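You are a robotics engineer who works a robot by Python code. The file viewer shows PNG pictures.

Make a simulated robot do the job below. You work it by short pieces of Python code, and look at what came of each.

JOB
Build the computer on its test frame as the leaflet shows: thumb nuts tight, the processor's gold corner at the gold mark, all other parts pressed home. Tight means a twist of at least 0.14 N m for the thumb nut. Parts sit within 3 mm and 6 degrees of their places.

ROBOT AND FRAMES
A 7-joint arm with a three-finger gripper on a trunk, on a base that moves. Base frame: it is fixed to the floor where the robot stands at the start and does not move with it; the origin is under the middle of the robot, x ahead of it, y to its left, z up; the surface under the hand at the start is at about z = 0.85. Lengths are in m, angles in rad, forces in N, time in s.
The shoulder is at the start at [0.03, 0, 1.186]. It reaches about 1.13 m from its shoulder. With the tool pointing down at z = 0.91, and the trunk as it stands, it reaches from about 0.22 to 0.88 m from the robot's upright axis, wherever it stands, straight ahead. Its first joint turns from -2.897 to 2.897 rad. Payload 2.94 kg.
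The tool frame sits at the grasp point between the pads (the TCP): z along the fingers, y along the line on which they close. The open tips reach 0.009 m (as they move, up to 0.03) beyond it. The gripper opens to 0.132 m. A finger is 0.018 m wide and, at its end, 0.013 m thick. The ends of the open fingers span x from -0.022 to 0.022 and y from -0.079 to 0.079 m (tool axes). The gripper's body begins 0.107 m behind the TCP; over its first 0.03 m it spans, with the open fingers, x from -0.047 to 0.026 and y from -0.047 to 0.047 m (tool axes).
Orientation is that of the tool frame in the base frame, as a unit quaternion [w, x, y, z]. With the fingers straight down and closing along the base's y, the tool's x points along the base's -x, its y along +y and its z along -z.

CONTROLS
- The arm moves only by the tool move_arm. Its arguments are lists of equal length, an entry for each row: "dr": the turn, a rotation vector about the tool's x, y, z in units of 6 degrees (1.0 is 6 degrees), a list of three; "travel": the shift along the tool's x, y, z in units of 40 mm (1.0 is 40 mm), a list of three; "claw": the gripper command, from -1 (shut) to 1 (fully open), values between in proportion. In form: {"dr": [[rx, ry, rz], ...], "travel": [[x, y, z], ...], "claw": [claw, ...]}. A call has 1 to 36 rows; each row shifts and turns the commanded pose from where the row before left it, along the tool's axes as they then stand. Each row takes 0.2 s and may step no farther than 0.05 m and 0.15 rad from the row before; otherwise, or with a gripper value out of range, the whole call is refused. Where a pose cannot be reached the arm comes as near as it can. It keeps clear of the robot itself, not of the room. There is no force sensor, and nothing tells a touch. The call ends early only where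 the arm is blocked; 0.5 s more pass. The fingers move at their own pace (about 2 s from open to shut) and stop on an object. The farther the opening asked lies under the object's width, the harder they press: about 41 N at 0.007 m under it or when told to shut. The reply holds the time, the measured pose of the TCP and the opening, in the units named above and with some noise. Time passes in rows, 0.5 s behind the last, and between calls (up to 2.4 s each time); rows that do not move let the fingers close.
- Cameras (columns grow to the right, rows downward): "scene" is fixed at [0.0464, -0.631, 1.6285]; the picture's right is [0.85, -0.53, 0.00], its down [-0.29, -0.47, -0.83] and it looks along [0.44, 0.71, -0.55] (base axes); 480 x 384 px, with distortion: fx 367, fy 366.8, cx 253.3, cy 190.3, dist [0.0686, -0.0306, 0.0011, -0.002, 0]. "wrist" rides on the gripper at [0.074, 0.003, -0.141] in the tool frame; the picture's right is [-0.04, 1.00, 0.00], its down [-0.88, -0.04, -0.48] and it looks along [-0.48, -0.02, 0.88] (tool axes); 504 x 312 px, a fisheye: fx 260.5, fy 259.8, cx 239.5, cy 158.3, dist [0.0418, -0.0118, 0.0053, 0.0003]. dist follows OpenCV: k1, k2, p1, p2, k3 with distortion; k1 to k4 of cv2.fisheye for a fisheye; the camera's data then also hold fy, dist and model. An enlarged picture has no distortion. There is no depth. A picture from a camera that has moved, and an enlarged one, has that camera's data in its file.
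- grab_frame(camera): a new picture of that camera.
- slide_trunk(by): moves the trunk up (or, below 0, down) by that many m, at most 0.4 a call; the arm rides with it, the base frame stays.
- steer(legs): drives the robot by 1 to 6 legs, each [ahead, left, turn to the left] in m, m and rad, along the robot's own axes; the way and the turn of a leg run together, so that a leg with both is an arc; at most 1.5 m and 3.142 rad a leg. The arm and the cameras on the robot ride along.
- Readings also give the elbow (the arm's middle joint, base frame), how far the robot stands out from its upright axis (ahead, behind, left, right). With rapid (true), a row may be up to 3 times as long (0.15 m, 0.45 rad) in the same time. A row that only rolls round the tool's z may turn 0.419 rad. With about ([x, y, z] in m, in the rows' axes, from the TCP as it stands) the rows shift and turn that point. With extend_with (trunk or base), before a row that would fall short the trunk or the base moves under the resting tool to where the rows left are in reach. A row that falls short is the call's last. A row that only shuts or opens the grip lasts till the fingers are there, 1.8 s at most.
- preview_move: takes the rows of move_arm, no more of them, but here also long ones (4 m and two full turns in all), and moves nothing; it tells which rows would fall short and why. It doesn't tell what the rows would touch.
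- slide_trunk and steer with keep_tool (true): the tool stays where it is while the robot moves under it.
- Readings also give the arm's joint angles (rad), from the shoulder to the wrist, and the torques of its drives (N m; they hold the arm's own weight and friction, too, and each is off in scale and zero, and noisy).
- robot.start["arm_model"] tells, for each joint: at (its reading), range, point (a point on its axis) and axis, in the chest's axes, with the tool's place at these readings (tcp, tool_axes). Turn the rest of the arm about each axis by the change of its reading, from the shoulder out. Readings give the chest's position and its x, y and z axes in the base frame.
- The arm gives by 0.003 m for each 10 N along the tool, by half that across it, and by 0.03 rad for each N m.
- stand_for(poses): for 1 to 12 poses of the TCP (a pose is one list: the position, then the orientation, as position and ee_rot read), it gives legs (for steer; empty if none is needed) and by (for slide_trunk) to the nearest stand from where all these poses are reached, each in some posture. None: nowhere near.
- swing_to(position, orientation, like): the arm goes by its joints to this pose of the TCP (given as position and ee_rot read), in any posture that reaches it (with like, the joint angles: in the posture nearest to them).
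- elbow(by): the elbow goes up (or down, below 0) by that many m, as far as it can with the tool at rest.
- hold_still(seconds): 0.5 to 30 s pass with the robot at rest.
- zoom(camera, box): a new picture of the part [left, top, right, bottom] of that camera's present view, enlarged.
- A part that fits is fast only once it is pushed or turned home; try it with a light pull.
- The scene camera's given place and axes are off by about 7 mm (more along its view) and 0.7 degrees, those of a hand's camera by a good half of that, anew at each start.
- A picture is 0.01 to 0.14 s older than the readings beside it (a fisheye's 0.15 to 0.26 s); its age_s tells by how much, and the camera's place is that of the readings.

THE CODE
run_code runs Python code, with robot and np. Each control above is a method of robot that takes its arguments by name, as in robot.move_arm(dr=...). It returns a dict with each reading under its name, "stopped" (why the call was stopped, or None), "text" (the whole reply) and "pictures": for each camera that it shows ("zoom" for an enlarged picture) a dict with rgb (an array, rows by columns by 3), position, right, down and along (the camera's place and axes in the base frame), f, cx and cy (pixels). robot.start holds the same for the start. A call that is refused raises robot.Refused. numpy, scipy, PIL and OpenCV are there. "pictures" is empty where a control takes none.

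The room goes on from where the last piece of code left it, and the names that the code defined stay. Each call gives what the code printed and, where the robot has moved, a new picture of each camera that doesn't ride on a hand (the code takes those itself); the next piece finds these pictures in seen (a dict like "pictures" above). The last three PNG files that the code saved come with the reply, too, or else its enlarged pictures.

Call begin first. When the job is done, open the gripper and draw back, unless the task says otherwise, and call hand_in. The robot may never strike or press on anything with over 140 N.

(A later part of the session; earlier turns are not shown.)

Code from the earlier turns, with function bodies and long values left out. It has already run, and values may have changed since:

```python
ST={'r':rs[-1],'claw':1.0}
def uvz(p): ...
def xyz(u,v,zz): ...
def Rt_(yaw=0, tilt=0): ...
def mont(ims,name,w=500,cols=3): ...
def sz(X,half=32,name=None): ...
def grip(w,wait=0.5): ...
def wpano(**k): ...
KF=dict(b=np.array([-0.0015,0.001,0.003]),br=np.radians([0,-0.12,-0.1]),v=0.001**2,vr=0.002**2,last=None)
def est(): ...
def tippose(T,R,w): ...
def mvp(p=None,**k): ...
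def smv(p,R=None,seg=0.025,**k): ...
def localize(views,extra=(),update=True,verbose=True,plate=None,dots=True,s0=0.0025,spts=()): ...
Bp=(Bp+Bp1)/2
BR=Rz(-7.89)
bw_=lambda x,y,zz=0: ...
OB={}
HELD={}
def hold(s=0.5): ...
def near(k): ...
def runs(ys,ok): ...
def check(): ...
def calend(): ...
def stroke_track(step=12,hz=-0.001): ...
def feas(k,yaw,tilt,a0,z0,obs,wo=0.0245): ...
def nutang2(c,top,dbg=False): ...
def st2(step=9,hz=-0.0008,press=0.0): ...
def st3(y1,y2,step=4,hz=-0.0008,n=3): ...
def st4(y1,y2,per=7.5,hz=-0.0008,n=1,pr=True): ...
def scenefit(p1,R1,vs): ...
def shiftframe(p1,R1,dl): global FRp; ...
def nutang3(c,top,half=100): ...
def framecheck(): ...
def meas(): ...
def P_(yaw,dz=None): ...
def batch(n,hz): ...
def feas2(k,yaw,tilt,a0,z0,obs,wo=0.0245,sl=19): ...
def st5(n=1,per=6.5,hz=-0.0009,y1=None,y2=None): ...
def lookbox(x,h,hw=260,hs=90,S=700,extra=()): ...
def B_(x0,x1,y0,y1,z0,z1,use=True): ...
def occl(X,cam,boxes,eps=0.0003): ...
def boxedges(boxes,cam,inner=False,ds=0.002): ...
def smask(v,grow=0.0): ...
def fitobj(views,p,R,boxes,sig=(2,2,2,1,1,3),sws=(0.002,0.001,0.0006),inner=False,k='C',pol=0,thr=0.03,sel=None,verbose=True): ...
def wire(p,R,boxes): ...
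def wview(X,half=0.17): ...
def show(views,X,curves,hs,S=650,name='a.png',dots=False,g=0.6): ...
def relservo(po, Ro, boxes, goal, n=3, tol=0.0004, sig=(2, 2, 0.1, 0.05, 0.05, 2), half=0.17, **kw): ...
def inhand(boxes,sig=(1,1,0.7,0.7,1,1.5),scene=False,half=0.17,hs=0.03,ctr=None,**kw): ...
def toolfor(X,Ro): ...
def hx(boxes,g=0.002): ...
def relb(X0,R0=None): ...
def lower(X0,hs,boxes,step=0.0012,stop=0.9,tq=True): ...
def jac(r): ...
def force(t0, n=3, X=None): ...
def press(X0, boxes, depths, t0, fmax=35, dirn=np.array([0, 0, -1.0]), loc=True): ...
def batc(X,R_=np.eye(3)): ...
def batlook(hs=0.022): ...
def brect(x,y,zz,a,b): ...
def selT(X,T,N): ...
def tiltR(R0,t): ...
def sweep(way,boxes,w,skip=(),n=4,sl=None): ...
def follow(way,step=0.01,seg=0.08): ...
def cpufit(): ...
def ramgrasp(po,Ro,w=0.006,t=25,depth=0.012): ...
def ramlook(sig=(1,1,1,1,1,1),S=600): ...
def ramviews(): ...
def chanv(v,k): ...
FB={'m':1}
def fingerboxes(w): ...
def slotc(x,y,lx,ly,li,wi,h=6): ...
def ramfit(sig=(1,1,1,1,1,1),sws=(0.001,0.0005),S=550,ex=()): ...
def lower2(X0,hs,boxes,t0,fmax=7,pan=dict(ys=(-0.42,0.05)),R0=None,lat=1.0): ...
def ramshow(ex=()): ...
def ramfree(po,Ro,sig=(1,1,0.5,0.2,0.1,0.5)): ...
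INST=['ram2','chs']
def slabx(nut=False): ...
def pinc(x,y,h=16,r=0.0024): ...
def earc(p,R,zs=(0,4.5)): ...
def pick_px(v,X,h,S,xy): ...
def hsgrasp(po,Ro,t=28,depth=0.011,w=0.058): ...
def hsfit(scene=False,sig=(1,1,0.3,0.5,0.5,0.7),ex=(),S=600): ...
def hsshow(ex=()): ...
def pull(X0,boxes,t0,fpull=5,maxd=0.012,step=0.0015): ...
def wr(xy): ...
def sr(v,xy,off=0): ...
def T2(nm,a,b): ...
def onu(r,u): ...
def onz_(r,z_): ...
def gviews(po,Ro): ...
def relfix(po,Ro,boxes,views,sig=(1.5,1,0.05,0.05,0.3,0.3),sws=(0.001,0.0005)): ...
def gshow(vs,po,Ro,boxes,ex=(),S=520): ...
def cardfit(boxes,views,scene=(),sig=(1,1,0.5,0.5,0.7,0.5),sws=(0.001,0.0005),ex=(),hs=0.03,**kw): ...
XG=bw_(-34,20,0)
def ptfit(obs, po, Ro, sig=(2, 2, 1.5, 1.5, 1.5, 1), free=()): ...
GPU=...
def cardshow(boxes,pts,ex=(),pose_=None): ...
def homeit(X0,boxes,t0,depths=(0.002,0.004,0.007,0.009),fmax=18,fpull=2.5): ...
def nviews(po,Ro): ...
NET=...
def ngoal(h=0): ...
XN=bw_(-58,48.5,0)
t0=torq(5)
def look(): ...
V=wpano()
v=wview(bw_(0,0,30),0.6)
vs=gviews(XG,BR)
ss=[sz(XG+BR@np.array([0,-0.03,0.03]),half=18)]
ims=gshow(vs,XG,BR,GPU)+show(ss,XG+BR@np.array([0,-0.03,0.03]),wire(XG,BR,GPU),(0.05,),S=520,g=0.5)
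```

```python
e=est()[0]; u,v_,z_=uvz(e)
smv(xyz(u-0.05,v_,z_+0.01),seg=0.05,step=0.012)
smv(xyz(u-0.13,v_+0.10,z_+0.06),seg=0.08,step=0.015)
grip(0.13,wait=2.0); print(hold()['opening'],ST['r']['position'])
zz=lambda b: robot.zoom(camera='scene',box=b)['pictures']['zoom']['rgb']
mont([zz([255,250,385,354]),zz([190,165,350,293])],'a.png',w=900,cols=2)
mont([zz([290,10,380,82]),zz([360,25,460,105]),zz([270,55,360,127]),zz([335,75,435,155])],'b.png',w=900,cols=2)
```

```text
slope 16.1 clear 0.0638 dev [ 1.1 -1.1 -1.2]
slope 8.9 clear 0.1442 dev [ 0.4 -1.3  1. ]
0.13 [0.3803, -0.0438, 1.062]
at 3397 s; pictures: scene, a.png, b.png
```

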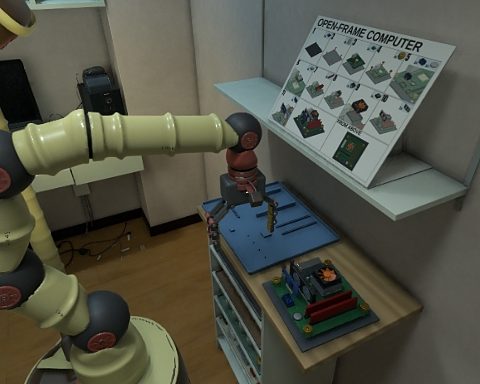

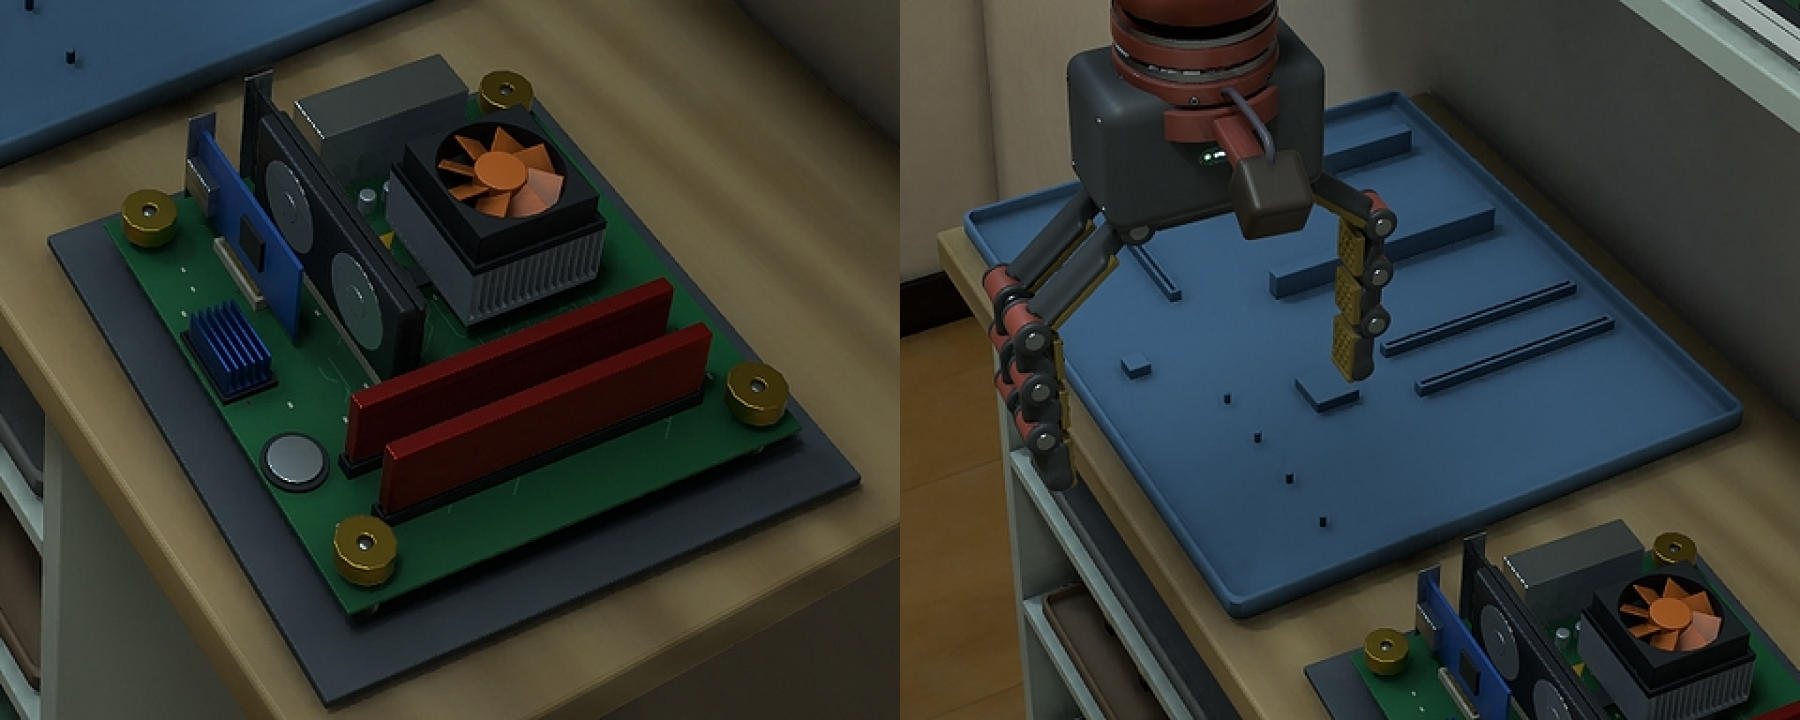

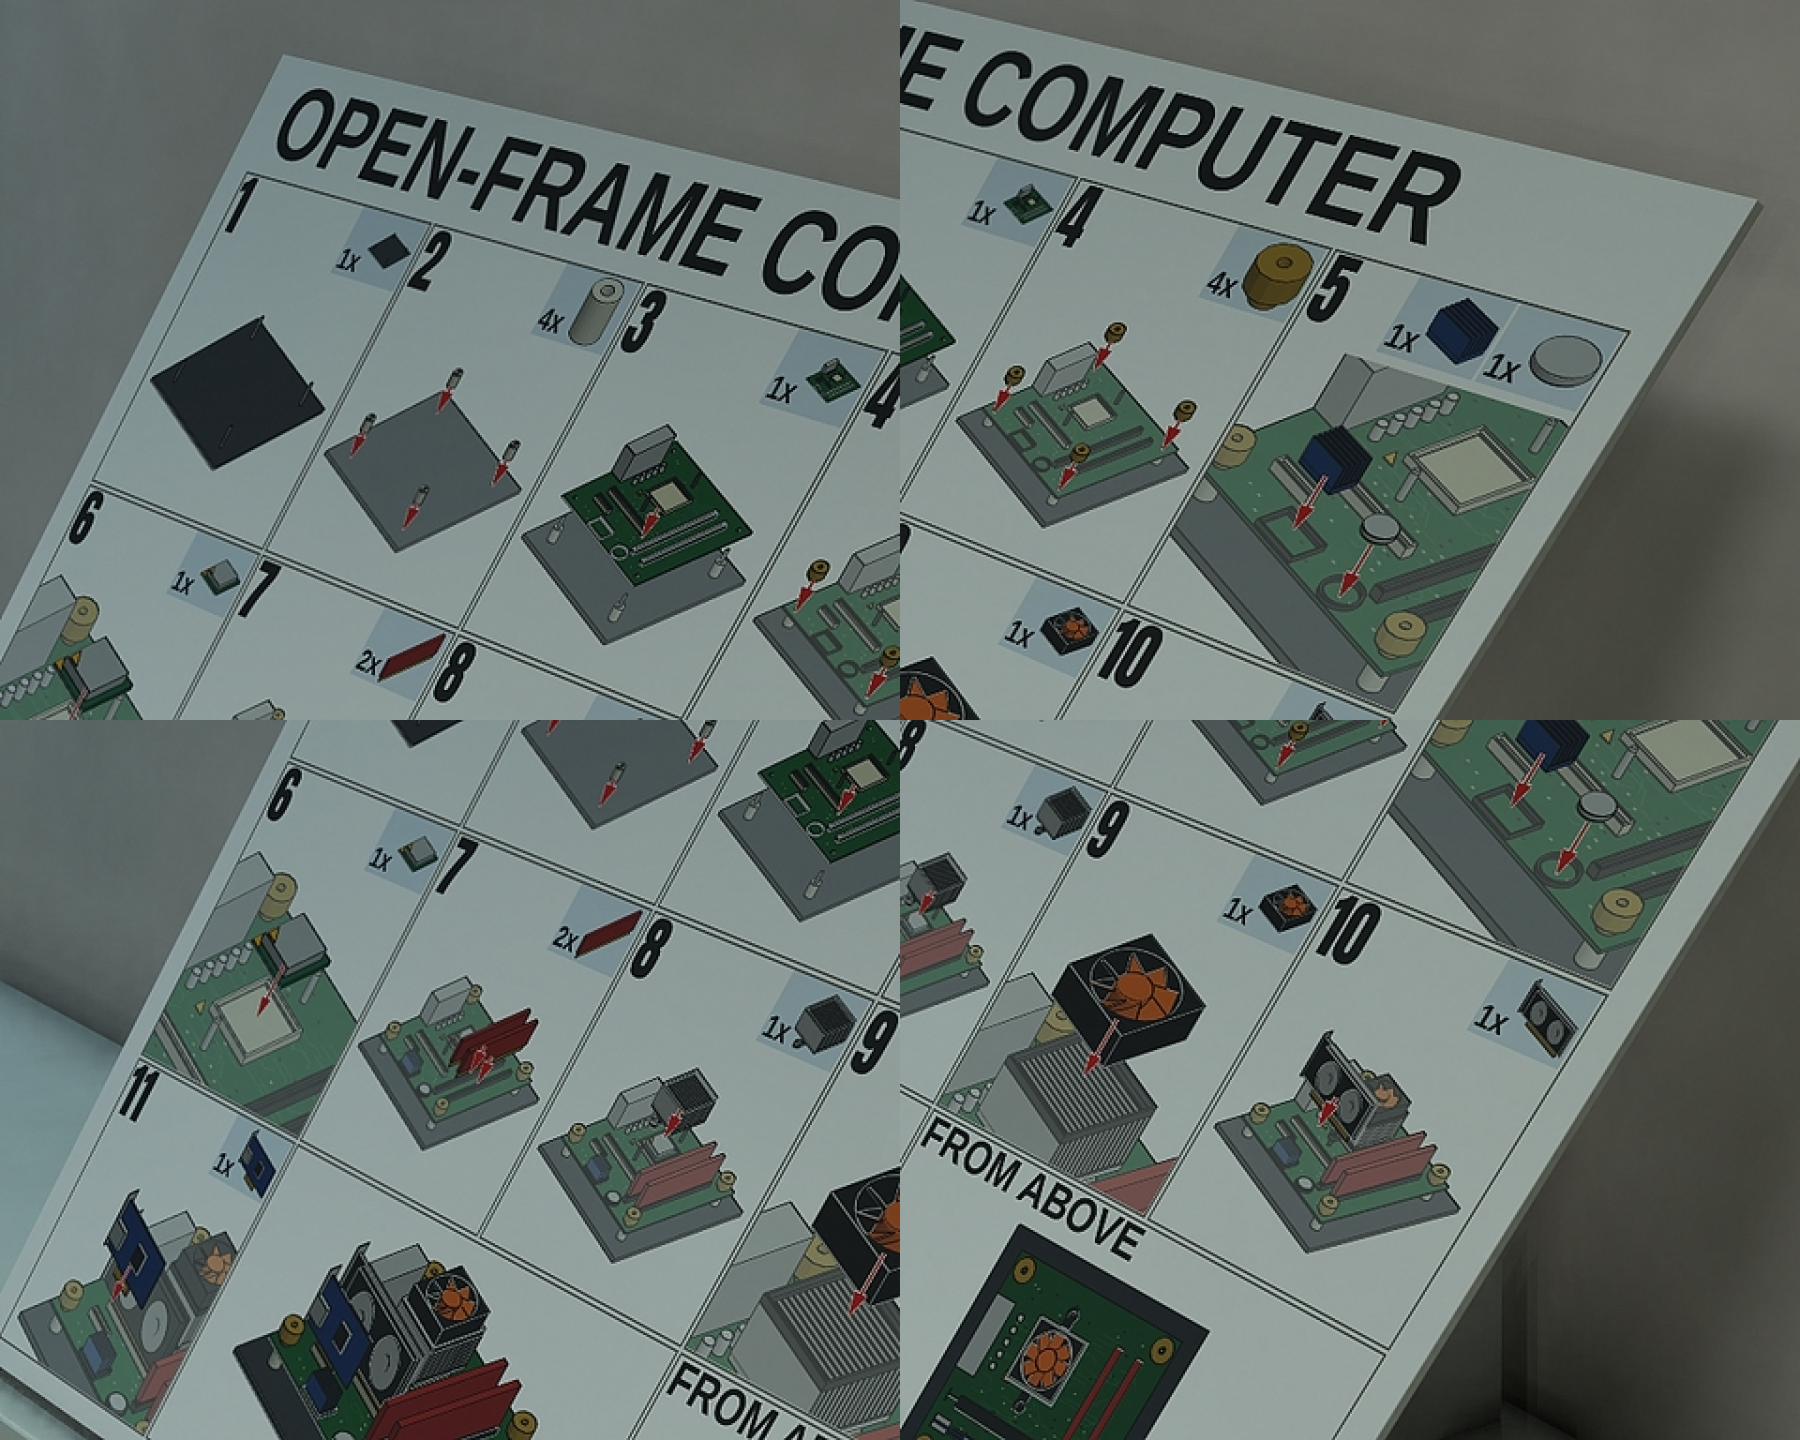

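Request:
hand_in()

```text
Handed in.
```

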